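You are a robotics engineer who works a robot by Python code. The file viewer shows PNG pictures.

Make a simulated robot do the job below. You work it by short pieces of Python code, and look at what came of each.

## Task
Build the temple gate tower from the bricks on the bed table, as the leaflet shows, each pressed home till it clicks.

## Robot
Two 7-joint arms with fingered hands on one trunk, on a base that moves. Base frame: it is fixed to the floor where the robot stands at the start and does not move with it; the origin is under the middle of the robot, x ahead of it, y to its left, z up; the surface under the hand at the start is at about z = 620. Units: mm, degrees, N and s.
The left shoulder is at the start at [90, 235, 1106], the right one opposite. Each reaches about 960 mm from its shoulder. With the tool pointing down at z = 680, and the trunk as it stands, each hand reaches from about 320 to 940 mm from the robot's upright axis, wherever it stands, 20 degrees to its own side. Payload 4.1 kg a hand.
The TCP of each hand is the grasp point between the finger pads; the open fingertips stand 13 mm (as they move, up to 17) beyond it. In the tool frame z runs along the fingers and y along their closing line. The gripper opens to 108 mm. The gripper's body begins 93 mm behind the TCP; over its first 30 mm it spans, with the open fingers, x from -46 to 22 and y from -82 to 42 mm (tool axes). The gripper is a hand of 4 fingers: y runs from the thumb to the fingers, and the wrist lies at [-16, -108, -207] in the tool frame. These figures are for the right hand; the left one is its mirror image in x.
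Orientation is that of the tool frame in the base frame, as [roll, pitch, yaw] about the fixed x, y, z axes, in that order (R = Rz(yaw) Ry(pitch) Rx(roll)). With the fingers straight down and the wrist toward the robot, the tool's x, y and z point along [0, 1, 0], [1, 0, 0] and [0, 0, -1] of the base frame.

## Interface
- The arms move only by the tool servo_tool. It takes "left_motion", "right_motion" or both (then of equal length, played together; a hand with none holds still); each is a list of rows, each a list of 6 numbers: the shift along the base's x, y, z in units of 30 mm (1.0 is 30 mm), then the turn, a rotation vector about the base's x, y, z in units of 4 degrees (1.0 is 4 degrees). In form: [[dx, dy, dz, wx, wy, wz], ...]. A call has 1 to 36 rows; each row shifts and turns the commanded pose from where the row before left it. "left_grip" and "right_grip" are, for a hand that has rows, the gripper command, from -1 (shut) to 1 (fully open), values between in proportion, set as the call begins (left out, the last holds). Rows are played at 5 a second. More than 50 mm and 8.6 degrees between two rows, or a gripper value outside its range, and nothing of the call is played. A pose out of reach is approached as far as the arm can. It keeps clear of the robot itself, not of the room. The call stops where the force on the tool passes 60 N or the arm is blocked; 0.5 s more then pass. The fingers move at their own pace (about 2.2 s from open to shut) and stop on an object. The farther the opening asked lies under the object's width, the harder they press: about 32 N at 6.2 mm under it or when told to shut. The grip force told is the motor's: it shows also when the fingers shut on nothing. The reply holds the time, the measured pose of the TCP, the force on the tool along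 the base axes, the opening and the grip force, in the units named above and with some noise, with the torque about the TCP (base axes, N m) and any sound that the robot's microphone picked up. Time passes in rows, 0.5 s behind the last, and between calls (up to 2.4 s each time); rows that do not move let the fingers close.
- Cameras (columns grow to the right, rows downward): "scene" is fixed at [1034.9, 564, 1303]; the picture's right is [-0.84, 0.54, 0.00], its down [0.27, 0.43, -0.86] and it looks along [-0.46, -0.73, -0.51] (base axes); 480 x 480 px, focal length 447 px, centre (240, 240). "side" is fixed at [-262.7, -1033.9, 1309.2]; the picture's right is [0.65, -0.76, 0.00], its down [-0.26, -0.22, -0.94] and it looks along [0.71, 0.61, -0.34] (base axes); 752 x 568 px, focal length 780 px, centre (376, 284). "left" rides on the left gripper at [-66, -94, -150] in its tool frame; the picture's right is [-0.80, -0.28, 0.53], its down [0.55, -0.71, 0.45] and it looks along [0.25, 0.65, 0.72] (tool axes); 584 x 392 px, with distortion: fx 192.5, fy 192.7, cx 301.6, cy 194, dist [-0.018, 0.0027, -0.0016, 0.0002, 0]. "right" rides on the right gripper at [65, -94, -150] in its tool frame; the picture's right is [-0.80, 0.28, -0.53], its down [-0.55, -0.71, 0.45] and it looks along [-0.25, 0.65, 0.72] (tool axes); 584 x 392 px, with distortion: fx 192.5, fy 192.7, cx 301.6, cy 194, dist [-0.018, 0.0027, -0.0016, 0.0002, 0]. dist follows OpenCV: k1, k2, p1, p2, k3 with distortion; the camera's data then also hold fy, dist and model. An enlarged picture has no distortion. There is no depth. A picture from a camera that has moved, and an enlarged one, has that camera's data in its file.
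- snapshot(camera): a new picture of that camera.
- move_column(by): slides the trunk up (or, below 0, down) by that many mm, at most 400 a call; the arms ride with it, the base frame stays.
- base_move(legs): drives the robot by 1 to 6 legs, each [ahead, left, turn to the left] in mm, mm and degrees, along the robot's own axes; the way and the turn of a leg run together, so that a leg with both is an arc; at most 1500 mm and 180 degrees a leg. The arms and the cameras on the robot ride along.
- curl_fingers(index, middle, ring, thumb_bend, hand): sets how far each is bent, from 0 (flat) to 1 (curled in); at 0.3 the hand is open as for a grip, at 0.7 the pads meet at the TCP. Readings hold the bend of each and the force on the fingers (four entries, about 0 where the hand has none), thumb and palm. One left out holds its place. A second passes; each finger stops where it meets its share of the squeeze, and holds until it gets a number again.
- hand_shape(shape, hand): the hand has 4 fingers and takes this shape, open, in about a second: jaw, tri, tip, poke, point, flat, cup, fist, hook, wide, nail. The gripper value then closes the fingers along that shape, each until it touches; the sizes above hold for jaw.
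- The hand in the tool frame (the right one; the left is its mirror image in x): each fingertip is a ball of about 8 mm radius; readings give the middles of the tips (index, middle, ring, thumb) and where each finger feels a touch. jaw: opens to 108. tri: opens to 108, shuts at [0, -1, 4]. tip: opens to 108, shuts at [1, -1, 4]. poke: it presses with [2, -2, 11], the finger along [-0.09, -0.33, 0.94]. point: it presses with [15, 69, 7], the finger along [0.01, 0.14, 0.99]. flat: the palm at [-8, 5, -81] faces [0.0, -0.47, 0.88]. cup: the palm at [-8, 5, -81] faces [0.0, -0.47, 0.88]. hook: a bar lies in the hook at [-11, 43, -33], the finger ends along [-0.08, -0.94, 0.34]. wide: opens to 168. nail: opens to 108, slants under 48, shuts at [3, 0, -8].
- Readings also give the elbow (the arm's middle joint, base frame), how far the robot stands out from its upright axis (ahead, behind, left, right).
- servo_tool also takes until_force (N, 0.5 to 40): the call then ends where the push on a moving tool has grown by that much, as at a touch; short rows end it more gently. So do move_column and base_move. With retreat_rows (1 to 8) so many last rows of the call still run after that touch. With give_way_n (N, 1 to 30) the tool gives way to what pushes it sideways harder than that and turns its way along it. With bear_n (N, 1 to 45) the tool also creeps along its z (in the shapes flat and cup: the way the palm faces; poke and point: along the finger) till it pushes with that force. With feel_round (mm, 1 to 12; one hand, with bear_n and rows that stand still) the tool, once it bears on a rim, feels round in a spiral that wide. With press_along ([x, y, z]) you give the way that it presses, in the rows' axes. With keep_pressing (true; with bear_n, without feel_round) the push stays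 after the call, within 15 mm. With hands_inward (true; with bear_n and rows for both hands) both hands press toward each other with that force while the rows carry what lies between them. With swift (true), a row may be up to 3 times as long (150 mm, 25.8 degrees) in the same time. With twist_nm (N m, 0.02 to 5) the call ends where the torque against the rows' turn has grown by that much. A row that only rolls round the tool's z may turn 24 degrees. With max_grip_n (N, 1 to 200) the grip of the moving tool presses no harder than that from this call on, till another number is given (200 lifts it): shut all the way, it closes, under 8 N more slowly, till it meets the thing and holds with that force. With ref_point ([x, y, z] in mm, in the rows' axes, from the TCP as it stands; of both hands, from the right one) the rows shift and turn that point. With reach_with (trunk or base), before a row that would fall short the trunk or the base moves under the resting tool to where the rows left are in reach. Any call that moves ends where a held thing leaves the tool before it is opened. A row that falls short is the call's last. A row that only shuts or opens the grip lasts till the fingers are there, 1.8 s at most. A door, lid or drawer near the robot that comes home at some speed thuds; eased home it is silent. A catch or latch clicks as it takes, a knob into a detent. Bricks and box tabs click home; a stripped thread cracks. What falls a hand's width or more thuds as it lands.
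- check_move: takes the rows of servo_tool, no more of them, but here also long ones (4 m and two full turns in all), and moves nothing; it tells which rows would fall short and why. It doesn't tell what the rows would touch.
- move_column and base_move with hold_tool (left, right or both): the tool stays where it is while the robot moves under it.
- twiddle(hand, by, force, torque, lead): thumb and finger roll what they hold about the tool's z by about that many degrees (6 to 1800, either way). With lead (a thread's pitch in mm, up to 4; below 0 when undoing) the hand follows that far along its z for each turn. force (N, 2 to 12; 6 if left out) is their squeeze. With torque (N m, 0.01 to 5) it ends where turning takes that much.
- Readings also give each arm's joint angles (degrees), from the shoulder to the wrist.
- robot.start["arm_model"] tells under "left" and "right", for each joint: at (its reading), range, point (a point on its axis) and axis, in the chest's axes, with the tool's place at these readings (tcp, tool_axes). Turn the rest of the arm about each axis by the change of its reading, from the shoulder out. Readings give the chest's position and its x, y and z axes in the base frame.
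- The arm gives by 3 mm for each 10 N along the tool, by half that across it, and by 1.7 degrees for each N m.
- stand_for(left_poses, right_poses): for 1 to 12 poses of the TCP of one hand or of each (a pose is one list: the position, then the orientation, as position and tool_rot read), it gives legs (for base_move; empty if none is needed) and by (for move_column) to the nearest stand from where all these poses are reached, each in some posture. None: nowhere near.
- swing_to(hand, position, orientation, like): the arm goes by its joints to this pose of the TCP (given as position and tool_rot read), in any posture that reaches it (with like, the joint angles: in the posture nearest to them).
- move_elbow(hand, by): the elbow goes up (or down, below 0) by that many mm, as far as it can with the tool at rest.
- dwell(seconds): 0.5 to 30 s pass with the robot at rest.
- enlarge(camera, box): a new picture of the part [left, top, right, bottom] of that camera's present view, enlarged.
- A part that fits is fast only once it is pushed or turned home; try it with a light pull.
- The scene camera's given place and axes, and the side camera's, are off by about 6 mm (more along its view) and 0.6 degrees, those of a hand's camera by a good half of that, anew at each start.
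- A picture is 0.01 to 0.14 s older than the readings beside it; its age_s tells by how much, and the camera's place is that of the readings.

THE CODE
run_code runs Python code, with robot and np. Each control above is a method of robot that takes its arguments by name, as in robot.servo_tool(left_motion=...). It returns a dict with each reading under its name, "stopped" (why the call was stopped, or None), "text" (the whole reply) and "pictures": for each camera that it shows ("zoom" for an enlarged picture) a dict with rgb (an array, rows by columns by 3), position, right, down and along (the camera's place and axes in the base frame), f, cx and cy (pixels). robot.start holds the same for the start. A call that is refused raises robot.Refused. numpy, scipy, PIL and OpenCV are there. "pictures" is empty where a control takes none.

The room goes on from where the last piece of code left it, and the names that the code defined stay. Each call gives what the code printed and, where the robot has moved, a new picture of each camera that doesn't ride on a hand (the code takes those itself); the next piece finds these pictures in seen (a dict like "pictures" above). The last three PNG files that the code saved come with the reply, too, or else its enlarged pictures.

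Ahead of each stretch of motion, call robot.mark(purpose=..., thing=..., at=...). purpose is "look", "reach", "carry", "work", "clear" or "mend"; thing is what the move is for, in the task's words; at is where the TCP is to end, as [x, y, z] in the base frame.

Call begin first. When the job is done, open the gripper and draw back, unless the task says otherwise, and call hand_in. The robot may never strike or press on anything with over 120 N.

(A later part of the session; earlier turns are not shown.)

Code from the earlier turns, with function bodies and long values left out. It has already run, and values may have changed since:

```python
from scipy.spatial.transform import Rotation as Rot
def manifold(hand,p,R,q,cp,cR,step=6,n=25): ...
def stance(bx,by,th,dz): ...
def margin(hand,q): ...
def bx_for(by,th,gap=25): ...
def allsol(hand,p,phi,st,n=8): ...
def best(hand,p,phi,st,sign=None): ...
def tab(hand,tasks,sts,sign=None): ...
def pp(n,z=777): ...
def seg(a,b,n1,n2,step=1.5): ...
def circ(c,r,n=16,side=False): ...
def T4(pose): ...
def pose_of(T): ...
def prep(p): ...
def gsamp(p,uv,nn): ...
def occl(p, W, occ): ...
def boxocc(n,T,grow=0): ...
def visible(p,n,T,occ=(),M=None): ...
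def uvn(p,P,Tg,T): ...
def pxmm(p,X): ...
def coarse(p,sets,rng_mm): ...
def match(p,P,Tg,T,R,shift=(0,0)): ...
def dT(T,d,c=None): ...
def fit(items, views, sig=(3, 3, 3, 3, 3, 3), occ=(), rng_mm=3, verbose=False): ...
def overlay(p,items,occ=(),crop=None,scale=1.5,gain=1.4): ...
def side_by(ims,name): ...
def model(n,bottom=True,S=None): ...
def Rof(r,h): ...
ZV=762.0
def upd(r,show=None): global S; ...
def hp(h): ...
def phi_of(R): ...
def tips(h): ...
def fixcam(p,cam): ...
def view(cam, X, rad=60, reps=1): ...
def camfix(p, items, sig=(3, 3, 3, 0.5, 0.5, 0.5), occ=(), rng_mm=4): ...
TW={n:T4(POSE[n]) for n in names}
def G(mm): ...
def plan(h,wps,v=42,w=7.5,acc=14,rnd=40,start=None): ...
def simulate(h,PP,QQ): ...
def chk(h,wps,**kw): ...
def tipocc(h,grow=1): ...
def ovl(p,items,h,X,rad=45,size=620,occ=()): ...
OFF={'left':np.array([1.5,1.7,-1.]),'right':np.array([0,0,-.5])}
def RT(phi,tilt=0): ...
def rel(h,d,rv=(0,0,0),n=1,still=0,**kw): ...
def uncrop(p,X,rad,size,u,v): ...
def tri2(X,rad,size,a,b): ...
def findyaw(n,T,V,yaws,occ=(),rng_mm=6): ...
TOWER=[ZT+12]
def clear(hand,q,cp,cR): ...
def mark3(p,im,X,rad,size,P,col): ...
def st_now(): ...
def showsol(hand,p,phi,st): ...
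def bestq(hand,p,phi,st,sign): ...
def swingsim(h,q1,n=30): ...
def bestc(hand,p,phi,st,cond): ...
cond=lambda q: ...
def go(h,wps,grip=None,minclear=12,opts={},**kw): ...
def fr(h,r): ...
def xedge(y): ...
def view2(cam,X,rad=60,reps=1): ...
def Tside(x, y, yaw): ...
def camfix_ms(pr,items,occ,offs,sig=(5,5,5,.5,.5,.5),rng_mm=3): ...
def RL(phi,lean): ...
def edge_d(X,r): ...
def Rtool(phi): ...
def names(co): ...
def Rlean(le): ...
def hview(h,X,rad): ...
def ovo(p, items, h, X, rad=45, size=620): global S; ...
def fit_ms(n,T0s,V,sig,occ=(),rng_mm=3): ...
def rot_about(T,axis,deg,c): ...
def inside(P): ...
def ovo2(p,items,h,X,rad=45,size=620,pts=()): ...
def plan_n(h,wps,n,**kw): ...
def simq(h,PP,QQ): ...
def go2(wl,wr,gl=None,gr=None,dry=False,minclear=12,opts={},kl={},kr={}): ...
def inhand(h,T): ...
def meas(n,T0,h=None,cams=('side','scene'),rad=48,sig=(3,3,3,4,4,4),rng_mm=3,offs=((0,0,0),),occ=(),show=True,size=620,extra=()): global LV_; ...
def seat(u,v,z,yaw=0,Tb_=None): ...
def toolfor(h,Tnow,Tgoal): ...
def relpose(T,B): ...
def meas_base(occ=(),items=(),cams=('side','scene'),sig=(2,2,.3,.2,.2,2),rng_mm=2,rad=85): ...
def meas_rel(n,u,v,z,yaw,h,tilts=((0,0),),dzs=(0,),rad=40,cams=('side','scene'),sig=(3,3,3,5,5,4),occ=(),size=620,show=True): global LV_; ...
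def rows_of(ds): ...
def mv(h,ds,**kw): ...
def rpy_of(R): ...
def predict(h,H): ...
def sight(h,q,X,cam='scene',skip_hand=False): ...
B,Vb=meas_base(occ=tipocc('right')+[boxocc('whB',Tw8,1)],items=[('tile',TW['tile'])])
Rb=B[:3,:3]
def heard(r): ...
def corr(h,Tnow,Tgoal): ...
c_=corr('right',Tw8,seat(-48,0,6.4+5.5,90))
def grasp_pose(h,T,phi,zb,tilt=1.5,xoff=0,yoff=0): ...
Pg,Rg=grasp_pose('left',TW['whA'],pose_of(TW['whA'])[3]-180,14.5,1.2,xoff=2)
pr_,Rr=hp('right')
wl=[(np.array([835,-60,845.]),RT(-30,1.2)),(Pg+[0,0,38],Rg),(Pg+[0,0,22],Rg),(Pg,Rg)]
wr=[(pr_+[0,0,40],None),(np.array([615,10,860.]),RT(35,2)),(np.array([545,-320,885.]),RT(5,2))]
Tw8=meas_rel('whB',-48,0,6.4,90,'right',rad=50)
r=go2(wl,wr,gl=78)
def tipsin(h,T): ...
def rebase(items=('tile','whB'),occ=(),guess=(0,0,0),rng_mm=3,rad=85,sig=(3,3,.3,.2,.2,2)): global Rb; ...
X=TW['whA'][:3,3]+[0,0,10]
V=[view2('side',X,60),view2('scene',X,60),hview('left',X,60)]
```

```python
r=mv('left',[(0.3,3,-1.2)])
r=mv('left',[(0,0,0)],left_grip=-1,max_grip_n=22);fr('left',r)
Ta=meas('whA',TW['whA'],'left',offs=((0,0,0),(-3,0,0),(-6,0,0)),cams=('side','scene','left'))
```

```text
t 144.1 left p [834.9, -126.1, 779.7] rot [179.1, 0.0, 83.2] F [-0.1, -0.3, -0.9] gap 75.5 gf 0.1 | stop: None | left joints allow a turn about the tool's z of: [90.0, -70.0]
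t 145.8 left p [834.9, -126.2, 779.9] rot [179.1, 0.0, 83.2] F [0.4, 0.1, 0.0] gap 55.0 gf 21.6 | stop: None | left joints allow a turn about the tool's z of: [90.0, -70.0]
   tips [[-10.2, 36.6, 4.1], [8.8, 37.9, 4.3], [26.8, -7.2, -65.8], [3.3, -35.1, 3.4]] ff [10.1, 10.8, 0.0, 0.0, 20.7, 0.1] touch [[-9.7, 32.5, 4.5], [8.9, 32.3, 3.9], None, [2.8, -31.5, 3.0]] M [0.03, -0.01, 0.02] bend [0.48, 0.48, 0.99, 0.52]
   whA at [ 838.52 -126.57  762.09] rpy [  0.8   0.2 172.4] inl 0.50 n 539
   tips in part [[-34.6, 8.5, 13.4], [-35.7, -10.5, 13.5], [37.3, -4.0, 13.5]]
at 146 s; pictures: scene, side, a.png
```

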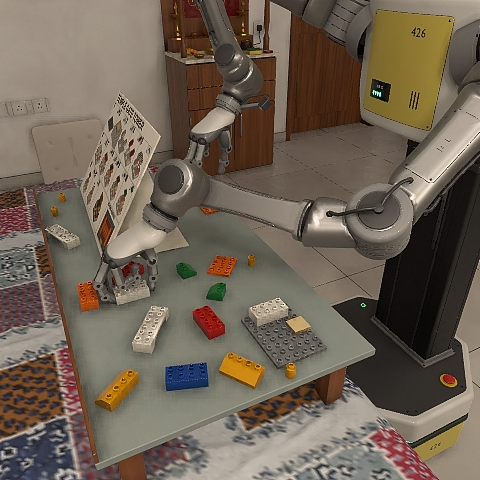

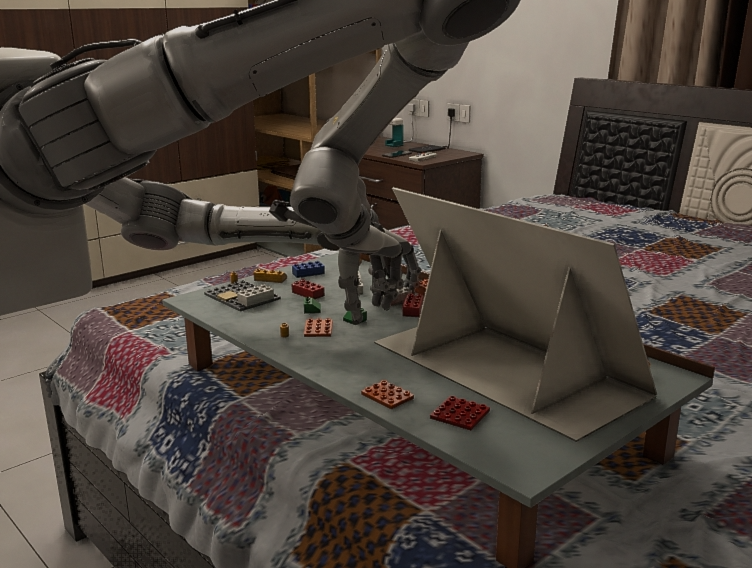

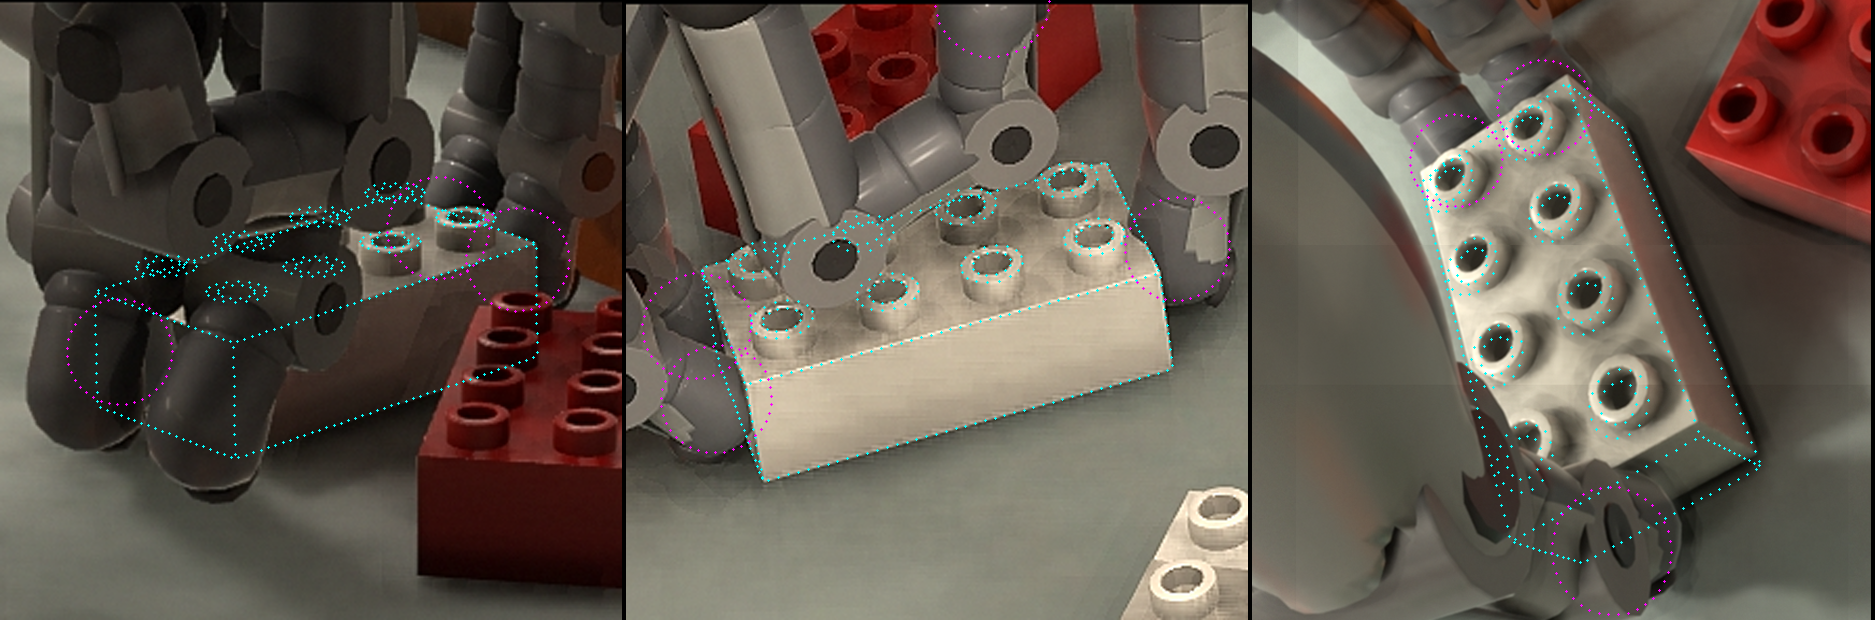

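```python
def carry(h,n,Tnow,u,v,z,yaw,zc=None,hover=9.2,via=(),rise=None,**kw):
    Pg,Rg=toolfor(h,Tnow,seat(u,v,z+hover,yaw));p0,R0=hp(h)
    zc=max(Pg[2]+28,p0[2]+50) if zc is None else zc
    rise=min(38,zc-p0[2]) if rise is None else rise
    mid=p0+(Pg-p0)*.25;mid[2]=max(p0[2]+rise,zc-(zc-p0[2]-rise)*.4)
    wps=[(p0+[0,0,rise],None)]+list(via)+[(np.r_[Pg[:2],zc],Rg),(Pg,Rg)]
    return wps,Pg
wps,Pg=carry('left','whA',Ta,48,0,6.4,90)
robot.mark(purpose='carry',thing='white 2x4 brick',at=[float(a) for a in Pg-[0,0,9]])
r=go('left',wps);fr('left',r)
Ta=meas_rel('whA',48,0,6.4,90,'left',dzs=(7,9,11),rad=50,cams=('side','scene','left'),occ=[boxocc('whB',TW['whB'])]);tipsin('left',Ta)
```

```text
t 149.6 left p [663.1, 166.8, 794.7] rot [179.2, -0.9, 84.7] F [0.0, 1.1, -0.2] gap 54.9 gf 22.3 | stop: None | left joints allow a turn about the tool's z of: [240.0, -50.0]
   err [-0.53  1.05  0.77] q [15.3, 54.9, -36.3, 125.0, 20.6, -74.6, 57.5] clear 127 sim 42
   tips [[-9.0, 37.1, 4.0], [8.8, 37.9, 4.3], [27.2, -4.9, -70.4], [3.3, -35.1, 3.4]] ff [10.3, 10.5, 0.0, 0.0, 20.8, 0.0] touch [[-9.3, 32.9, 4.7], [8.9, 32.5, 3.7], None, [2.7, -30.8, 2.9]] M [0.01, 0.02, 0.03] bend [0.48, 0.48, 1.0, 0.52]
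   whA off seat (u,v,z,rx,ry,rz) [ 1.49 -0.33  9.15 -0.05 -1.09  0.09] inl 0.62 n 595
   tips in part [[-35.4, 9.7, 13.1], [-36.0, -8.1, 12.7], [36.9, -1.9, 12.7]]
at 150 s; pictures: scene, side, a.png
```

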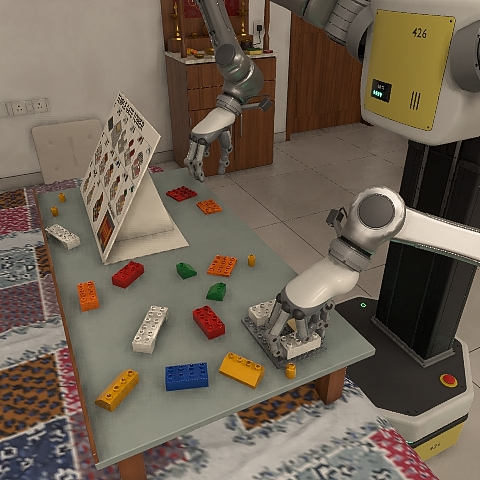

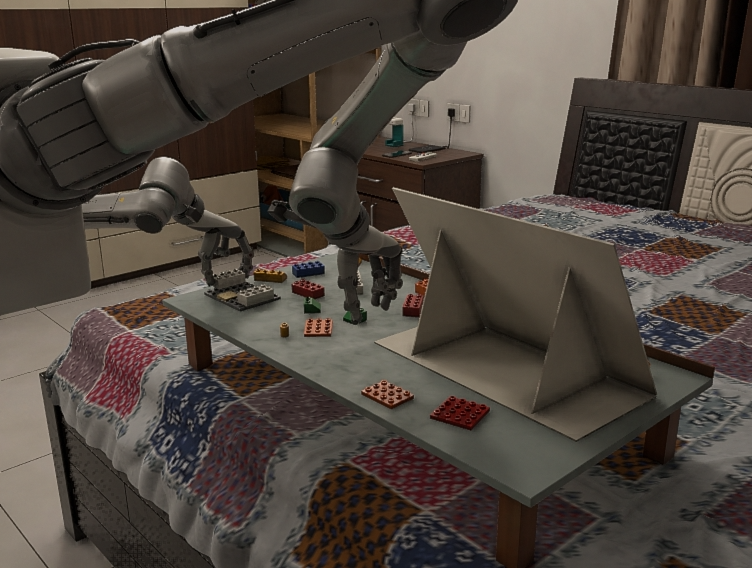

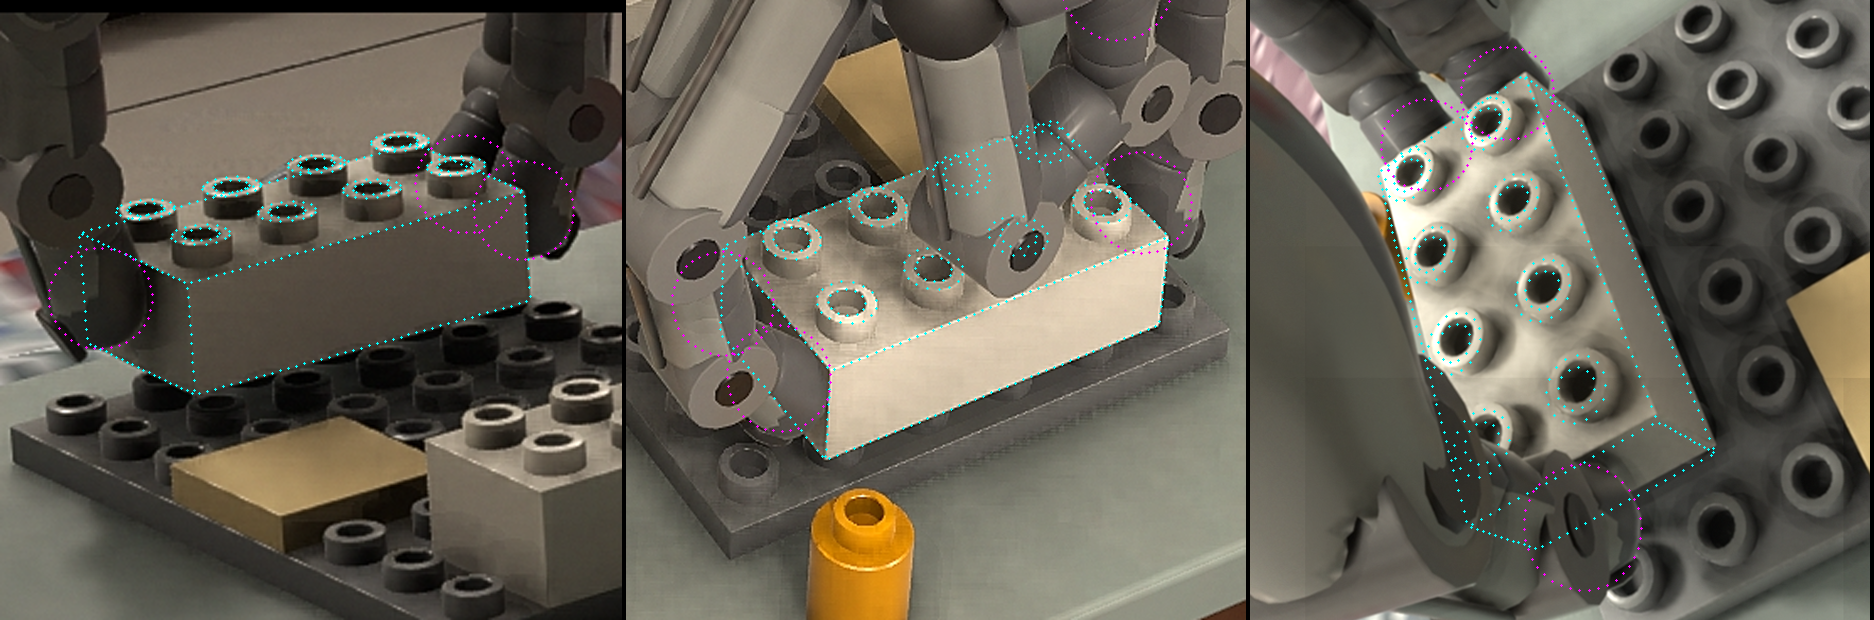

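```python
def press(h,n,Tnow,u,v,z,yaw,thing,over=9.,F=24,h0=5.5):
    c_=corr(h,Tnow,seat(u,v,z+h0,yaw));p0=hp(h)[0]
    robot.mark(purpose='work',thing=thing,at=[float(a) for a in p0+c_[:3]-[0,0,h0]])
    k_=(h0-2+over)/3
    r=mv(h,[c_,(0,0,-2)]+[(0,0,-k_)]*3,until_force=F);fr(h,r);print('  ',heard(r));return r
r=press('left','whA',Ta,48,0,6.4,90,'white 2x4 brick')
Ta=meas_rel('whA',48,0,6.4,90,'left',dzs=(0,2,3.5),rad=50,occ=[boxocc('whB',TW['whB'])]);tipsin('left',Ta)
```

```text
t 151.1 left p [663.5, 165.8, 787.3] rot [178.7, 0.0, 84.6] F [-2.5, -0.1, 19.1] gap 55.2 gf 21.7 | stop: None | left joints allow a turn about the tool's z of: [240.0, -60.0]
   tips [[-9.0, 37.1, 4.0], [8.2, 36.1, 4.2], [27.2, -4.9, -70.4], [4.2, -37.4, 3.0]] ff [10.2, 11.8, 0.0, 0.1, 24.8, 0.0] touch [[-9.4, 31.9, 4.7], [8.6, 32.4, 3.3], None, [4.9, -32.3, 2.3]] M [0.04, 0.05, 0.03] bend [0.48, 0.49, 1.0, 0.52]
   []
   whA off seat (u,v,z,rx,ry,rz) [-0.09 -0.82  2.45 -0.81 -0.2   0.03] inl 0.61 n 568
   tips in part [[-35.6, 9.3, 12.2], [-34.4, -7.9, 11.9], [39.0, -3.2, 12.5]]
at 151 s; pictures: scene, side, a.png
```

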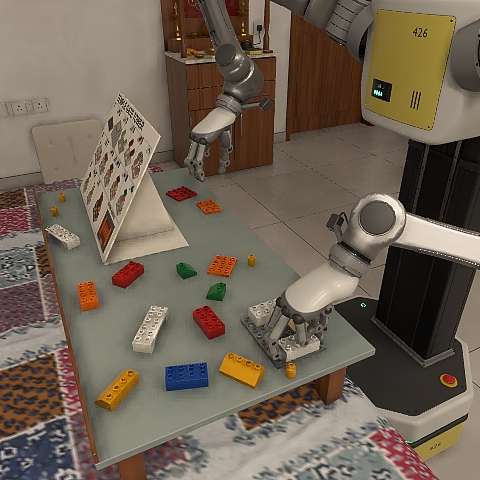

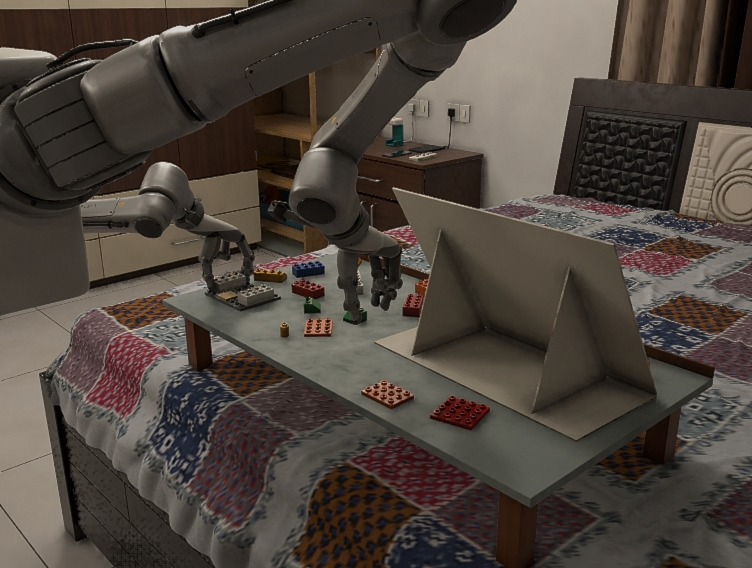

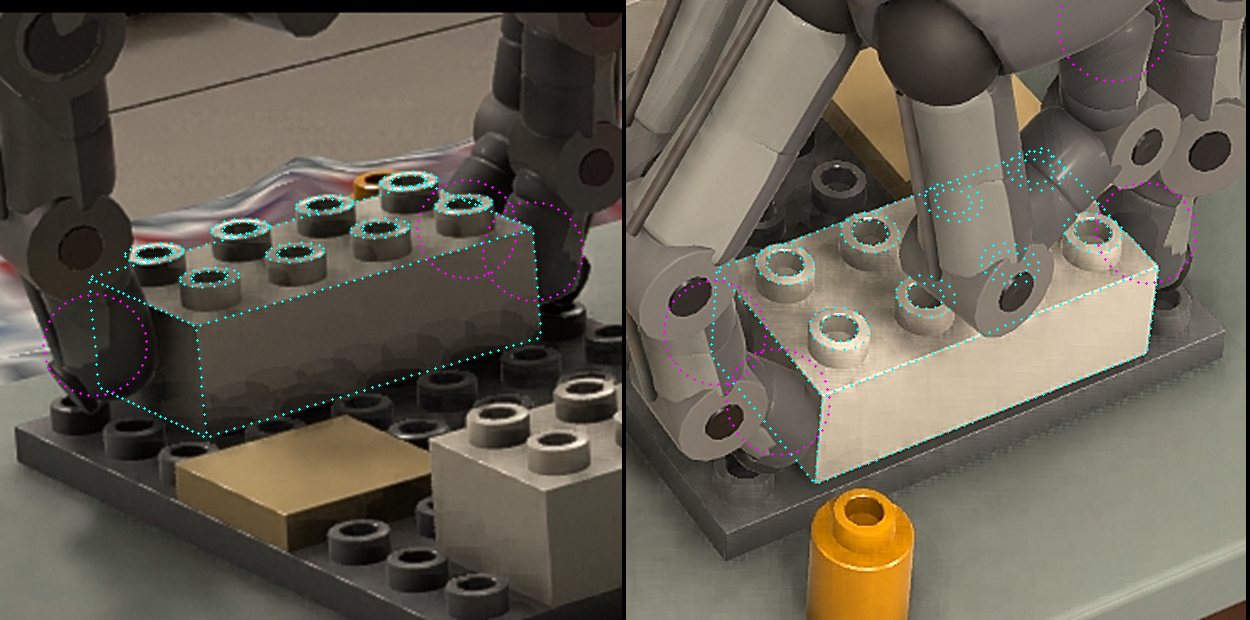

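```python
r=mv('left',[(0,0,-2),(0,0,-2.5)]);fr('left',r);print(heard(r))
Ta=meas_rel('whA',48,0,6.4,90,'left',dzs=(0,2),rad=50,occ=[boxocc('whB',TW['whB'])]);tipsin('left',Ta)
```

```text
t 152.0 left p [663.6, 165.7, 786.8] rot [178.8, 0.0, 84.6] F [-0.6, 2.0, 27.5] gap 55.2 gf 22.2 | stop: None | left joints allow a turn about the tool's z of: [240.0, -60.0]
   tips [[-9.0, 37.1, 4.0], [9.3, 36.6, 3.7], [27.2, -4.9, -70.4], [4.2, -37.4, 3.0]] ff [10.1, 12.1, 0.1, 0.0, 30.8, 0.0] touch [[-8.8, 32.2, 4.3], [9.7, 32.1, 3.6], None, [4.2, -34.3, 5.8]] M [0.06, 0.35, 0.01] bend [0.49, 0.49, 1.0, 0.54]
[]
   whA off seat (u,v,z,rx,ry,rz) [-0.13 -0.8   2.35 -0.7   0.02 -0.04] inl 0.61 n 580
   tips in part [[-35.7, 9.4, 11.8], [-35.0, -8.9, 12.1], [38.9, -3.1, 12.1]]
at 152 s; pictures: scene, side, a.png
```

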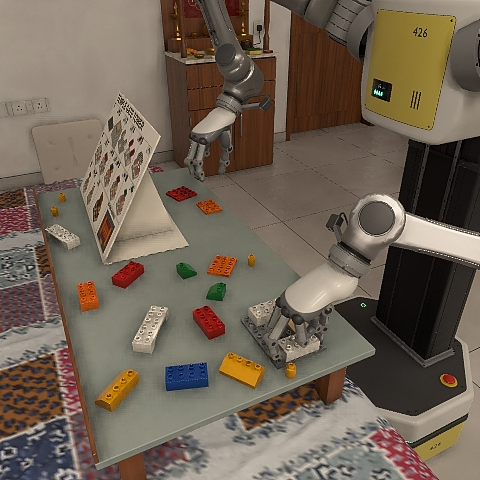

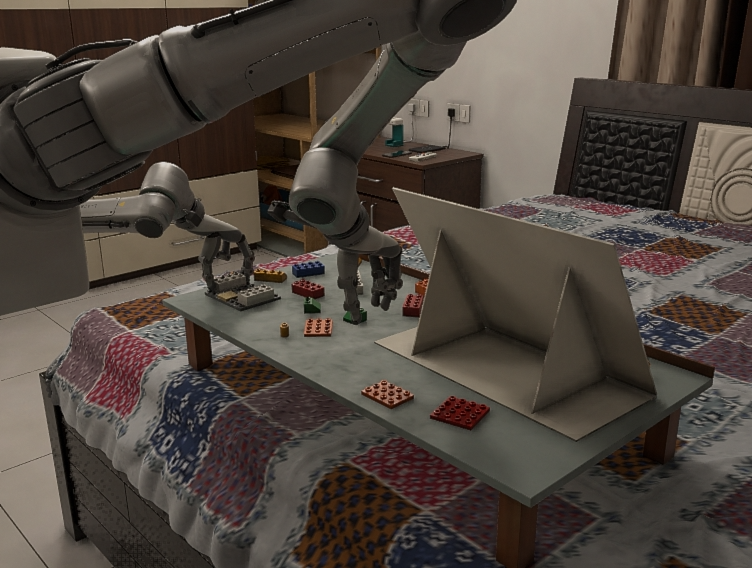

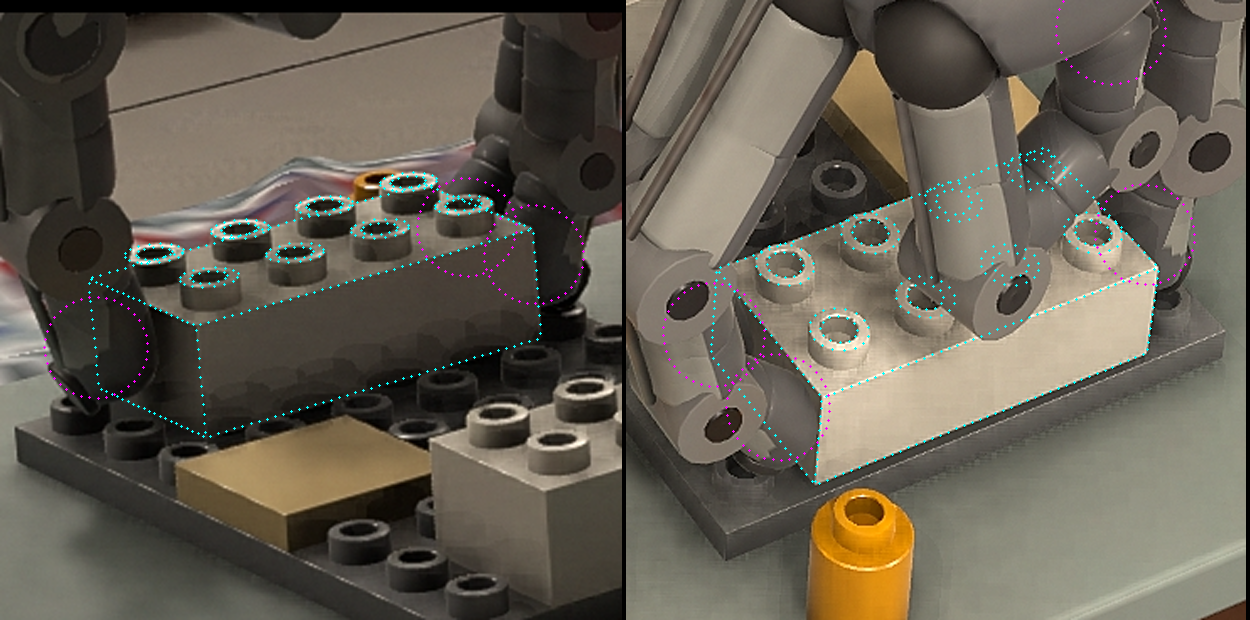

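```python
r=mv('left',[(0,0,8),(0,0,7.5)])
r=mv('left',[(0,0,.5),(0,0,1),(0,0,8),(0,0,10),(0,0,5)],left_grip=G(68));fr('left',r)
tipsin('left',Ta)
r=mv('left',[(0,0,0)]*4+[(0,0,-3),(0,0,-5),(0,0,-5),(0,0,-5),(0,0,-2)],left_grip=G(4),until_force=26);fr('left',r);print(heard(r))
Ta=meas_rel('whA',48,0,6.4,90,'left',dzs=(0,2),rad=50,occ=[boxocc('whB',TW['whB'])]);tipsin('left',Ta)
```

```text
t 152.9 left p [662.7, 166.2, 788.7] rot [179.2, 0.3, 84.8] F [0.4, -0.5, -0.2] gap 55.1 gf 22.1 | stop: None | left joints allow a turn about the tool's z of: [240.0, -60.0]
t 155.2 left p [662.1, 166.1, 813.5] rot [179.2, 0.2, 84.6] F [-0.2, 0.2, 0.2] gap 68.7 gf 0.0 | stop: None | left joints allow a turn about the tool's z of: [240.0, -50.0]
   tips [[-8.9, 41.9, 4.8], [9.2, 42.0, 4.0], [27.9, -6.8, -60.1], [4.4, -42.8, 2.8]] ff [0.0, 0.0, 0.1, 0.1, 0.0, 0.1] touch None M [0.01, 0.04, -0.02] bend [0.44, 0.45, 0.95, 0.45]
   tips in part [[-39.3, 9.0, 37.5], [-39.2, -9.1, 38.2], [45.6, -3.4, 39.3]]
t 160.5 left p [663.6, 165.1, 804.9] rot [178.1, 0.4, 84.7] F [0.5, -1.2, 23.5] gap 5.8 gf 9.4 | stop: None | left joints allow a turn about the tool's z of: [240.0, -50.0]
   tips [[-9.6, 7.4, 2.8], [10.3, 6.3, 1.5], [26.5, -7.5, -63.1], [-0.9, -10.4, 2.6]] ff [23.7, 0.0, 0.0, 0.0, 8.7, 0.1] touch [[-4.7, 9.4, 11.6], None, None, [3.8, -12.1, 12.4]] M [-0.15, -0.17, 0.18] bend [0.7, 0.71, 0.97, 0.68]
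[]
   whA off seat (u,v,z,rx,ry,rz) [ 0.08 -0.08  1.19  1.59 -0.74 -0.35] inl 0.63 n 585
   tips in part [[-5.8, 10.6, 32.5], [-4.3, -9.3, 33.3], [12.1, 2.3, 31.4]]
at 161 s; pictures: scene, side, a.png
```

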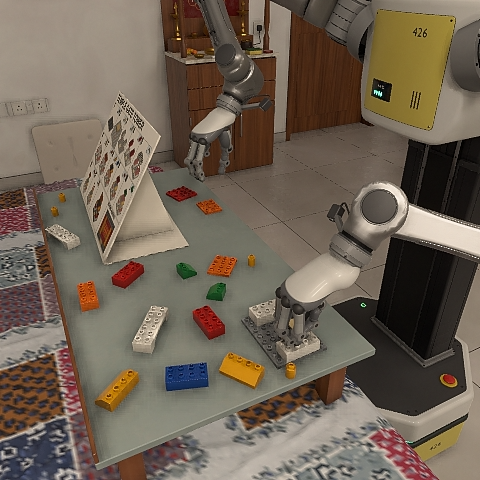

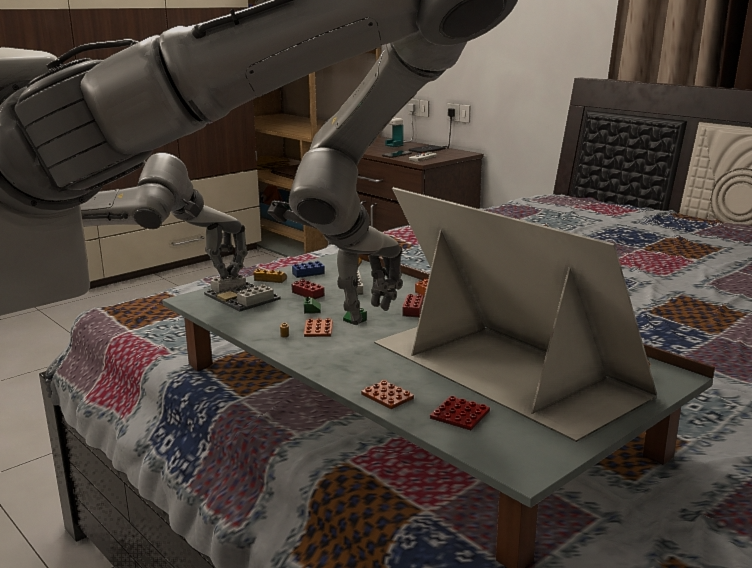

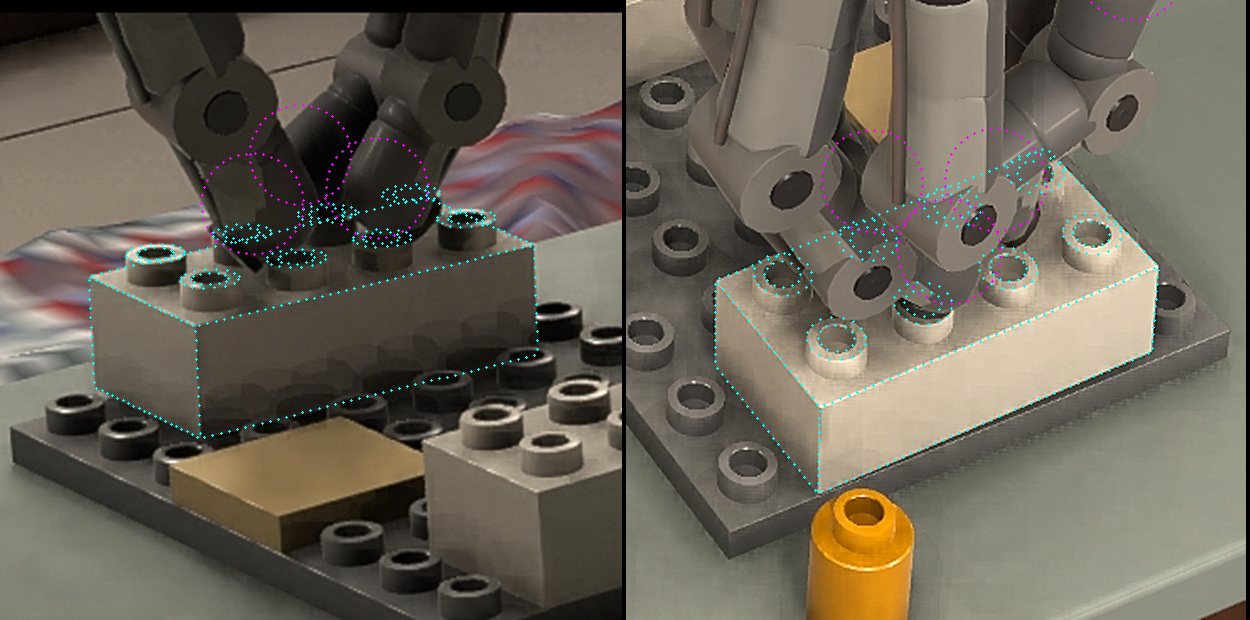

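```python
dv=Rb@[1.5,16,0]
r=mv('left',[(0,0,9),(0,0,7),(dv[0]*.5,dv[1]*.5,1.5),(dv[0]*.5,dv[1]*.5,-1),(0,0,-5),(0,0,-6),(0,0,-6)]);fr('left',r);print(heard(r))
Ta=meas_rel('whA',48,0,6.4,90,'left',dzs=(0,2),rad=50,occ=[boxocc('whB',TW['whB'])]);tipsin('left',Ta)
```

```text
t 161.7 left p [661.5, 166.6, 808.9] rot [179.3, 0.2, 84.8] F [-0.5, -0.3, -0.2] gap 4.2 gf 0.0 | stop: stopped in row 4 (left hand): the held thing left the tool; the commanded pose is now the measured one | left joints allow a turn about the tool's z of: [240.0, -50.0] stopped in row 4 (left hand): the held thing left the tool; the commanded pose is now the measured one
   tips [[-10.2, 10.2, 4.2], [9.4, 10.2, 3.9], [27.2, -8.2, -59.6], [-0.9, -10.4, 2.6]] ff [0.0, 0.0, 0.1, 0.0, 0.0, 0.0] touch None M [0.02, -0.03, 0.0] bend [0.68, 0.69, 0.95, 0.68]
[]
   whA off seat (u,v,z,rx,ry,rz) [-0.14 -2.88  1.81  0.45 -1.27 -0.4 ] inl 0.36 n 459
   tips in part [[-4.2, 9.4, 34.3], [-3.8, -10.2, 34.1], [16.6, 0.4, 35.2]]
at 162 s; pictures: scene, side, a.png
```

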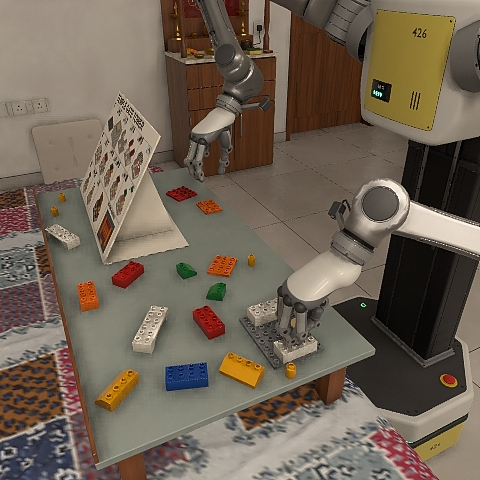

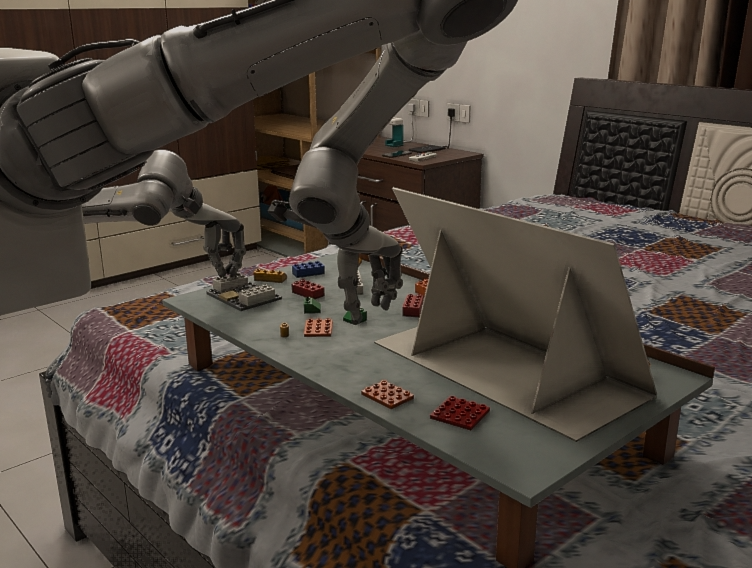

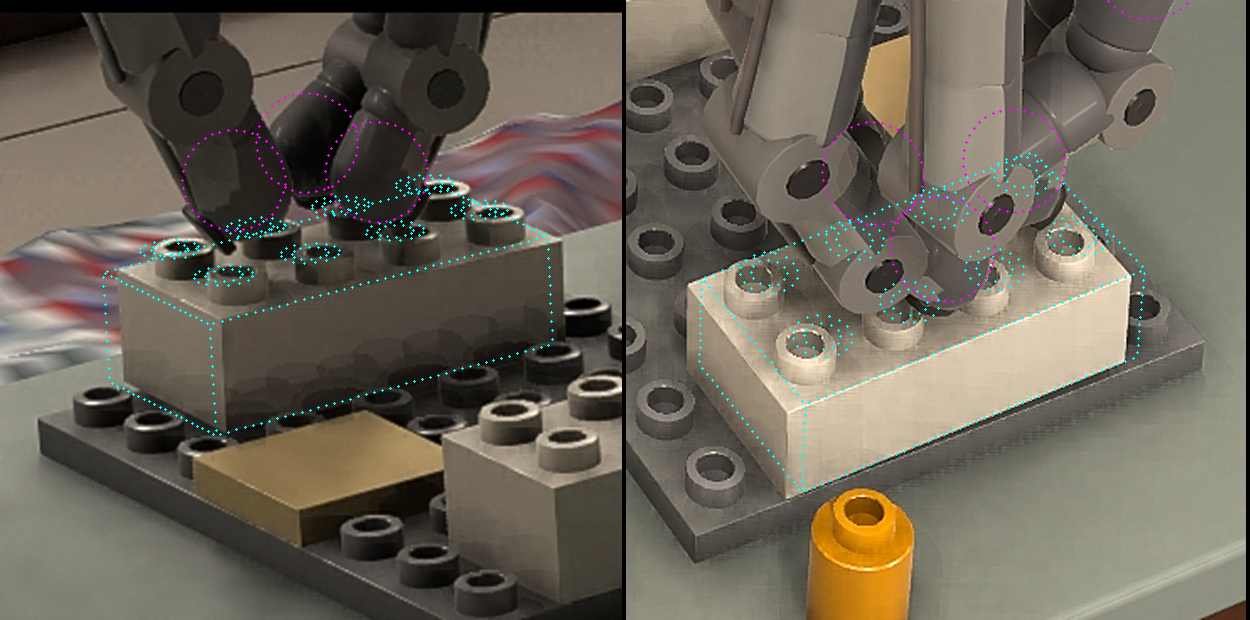

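```python
Vs=rebase(occ=tipocc('left')+[boxocc('whA',Ta,2)],guess=Rb@[0,-5,0],rng_mm=4)
Ta=meas_rel('whA',48,0,6.4,90,'left',dzs=(0,1.5),rad=50,occ=[boxocc('whB',TW['whB'])]);tipsin('left',Ta)
```

```text
base [664.88 118.87 762.03  82.7 ] d [-1.31 -0.65 -0.   -0.02 -0.03 -1.34] inl 0.72 n 2306
   whA off seat (u,v,z,rx,ry,rz) [ 0.1  -0.05  1.2   1.62 -0.77  0.02] inl 0.61 n 660
   tips in part [[-1.6, 9.1, 34.8], [-0.9, -10.5, 34.8], [19.4, 0.5, 35.4]]
at 162 s; pictures: a.png
```

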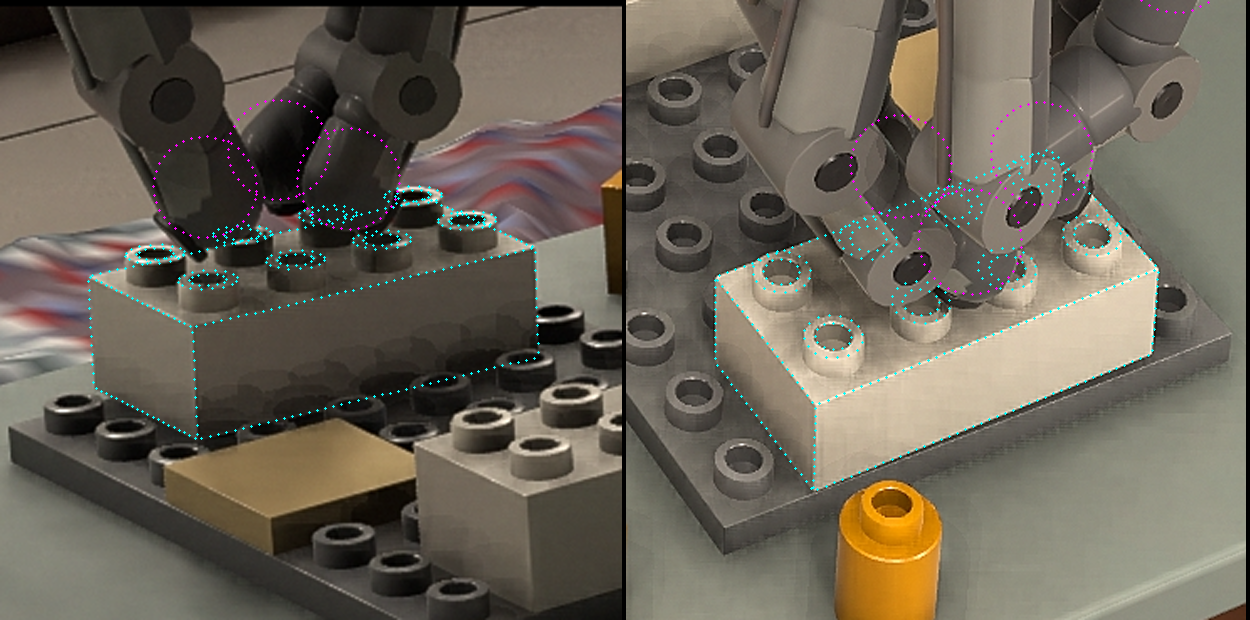

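```python
dv=Rb@[1.0,8,0]
r=mv('left',[(dv[0],dv[1],1),(0,0,-4),(0,0,-5),(0,0,-5),(0,0,-5)],until_force=28);fr('left',r);print(heard(r))
Ta=meas_rel('whA',48,0,6.4,90,'left',dzs=(0,1.2),rad=50,occ=[boxocc('whB',TW['whB'])]);tipsin('left',Ta)
```

```text
t 163.7 left p [653.3, 169.4, 805.9] rot [178.8, -0.2, 84.6] F [-0.9, 1.5, 6.1] gap 1.6 gf 0.1 | stop: stopped in row 5 (left hand): the force on the tool changed by as much as was asked; the commanded pose now lies on the row's line, as far along as the tool got | left joints allow a turn about the tool's z of: [240.0, -50.0] stopped in row 5 (left hand): the force on the tool changed by as much as was asked; the commanded pose now lies on the row's line, as far along as the tool got
   tips [[-8.6, 8.6, 5.6], [10.0, 10.0, 4.4], [27.2, -8.2, -59.6], [-0.9, -10.1, 4.7]] ff [0.0, 0.3, 0.1, 0.0, 5.3, 0.1] touch [None, None, None, [3.4, -13.0, 13.1]] M [0.03, 0.07, 0.0] bend [0.68, 0.68, 0.95, 0.7]
[]
   whA off seat (u,v,z,rx,ry,rz) [ 0.03 -0.15  0.54 -0.52 -0.26  0.06] inl 0.64 n 571
   tips in part [[7.3, 6.0, 31.0], [6.6, -12.6, 32.2], [26.3, -1.1, 31.7]]
at 164 s; pictures: scene, side, a.png
```

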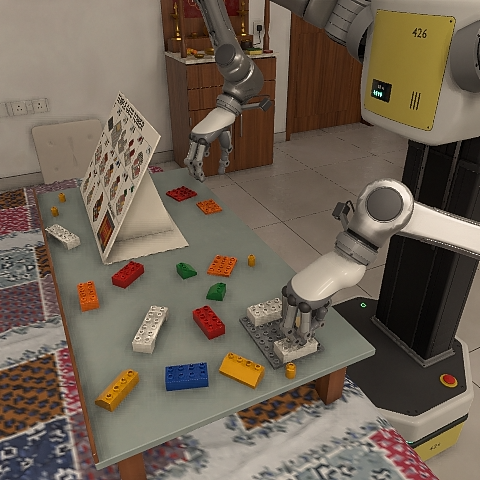

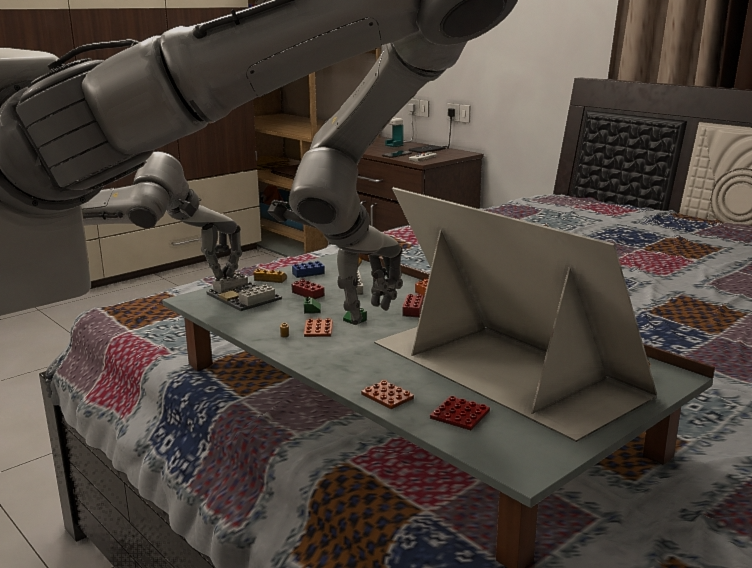

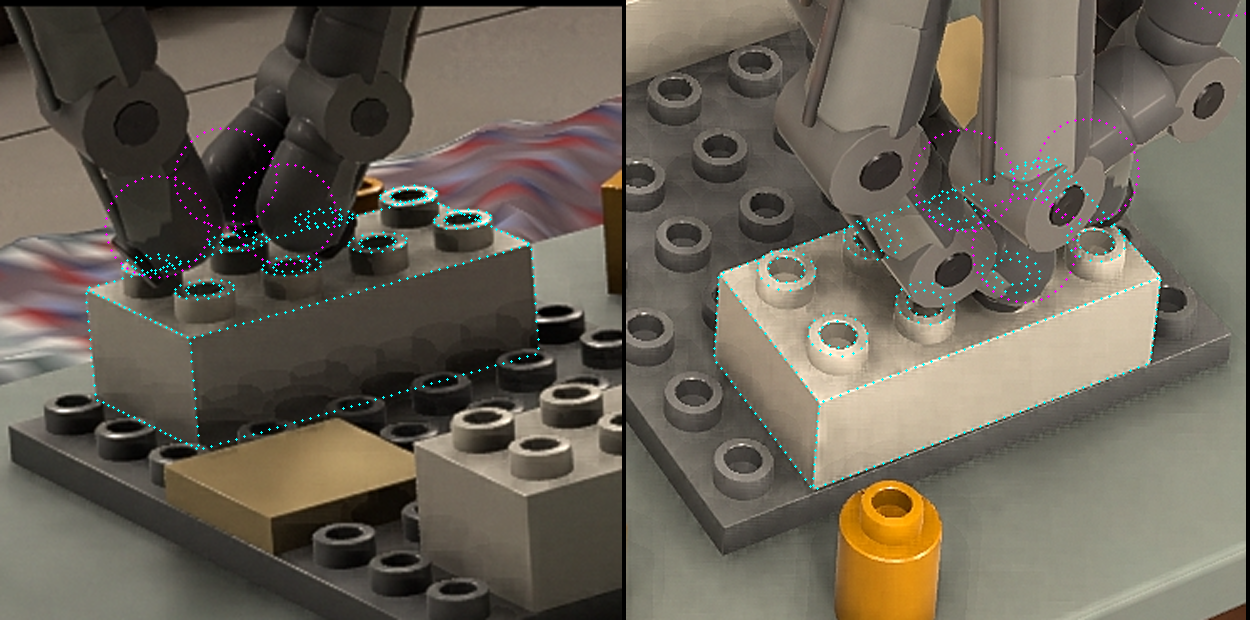

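```python
dv=Rb@[-2,-15.5,0]
r=mv('left',[(0,0,6),(dv[0]*.5,dv[1]*.5,1),(dv[0]*.5,dv[1]*.5,-1)])
if not r['stopped']:
    r=mv('left',[(0,0,-5),(0,0,-5),(0,0,-5),(0,0,-4)]);fr('left',r);print(heard(r))
Ta=meas_rel('whA',48,0,6.4,90,'left',dzs=(0,.5),rad=50,occ=[boxocc('whB',TW['whB'])]);tipsin('left',Ta)
```

```text
t 164.9 left p [668.4, 164.1, 809.4] rot [179.2, 0.2, 84.6] F [0.4, 0.2, 0.6] gap 1.9 gf 0.0 | stop: None | left joints allow a turn about the tool's z of: [240.0, -50.0]
t 166.1 left p [670.6, 164.6, 805.5] rot [178.2, 0.1, 84.6] F [1.1, 1.2, 24.9] gap 6.4 gf 0.1 | stop: None | left joints allow a turn about the tool's z of: [240.0, -50.0] heard: click
   tips [[-9.5, 8.5, 3.9], [9.7, 7.3, 1.9], [27.2, -8.2, -59.6], [-0.1, -12.5, 3.2]] ff [8.3, 12.1, 0.0, 0.0, 8.9, 0.0] touch [[-8.8, 8.5, 11.2], [13.4, 4.7, 11.0], None, [1.1, -13.1, 11.1]] M [0.08, -0.1, 0.06] bend [0.7, 0.7, 0.95, 0.68]
['heard: click']
   whA off seat (u,v,z,rx,ry,rz) [ 0.11 -0.15  0.12 -0.12 -0.19 -0.13] inl 0.60 n 567
   tips in part [[-10.2, 9.6, 32.7], [-8.2, -9.5, 34.6], [11.2, 1.0, 32.8]]
at 166 s; pictures: scene, side, a.png
```

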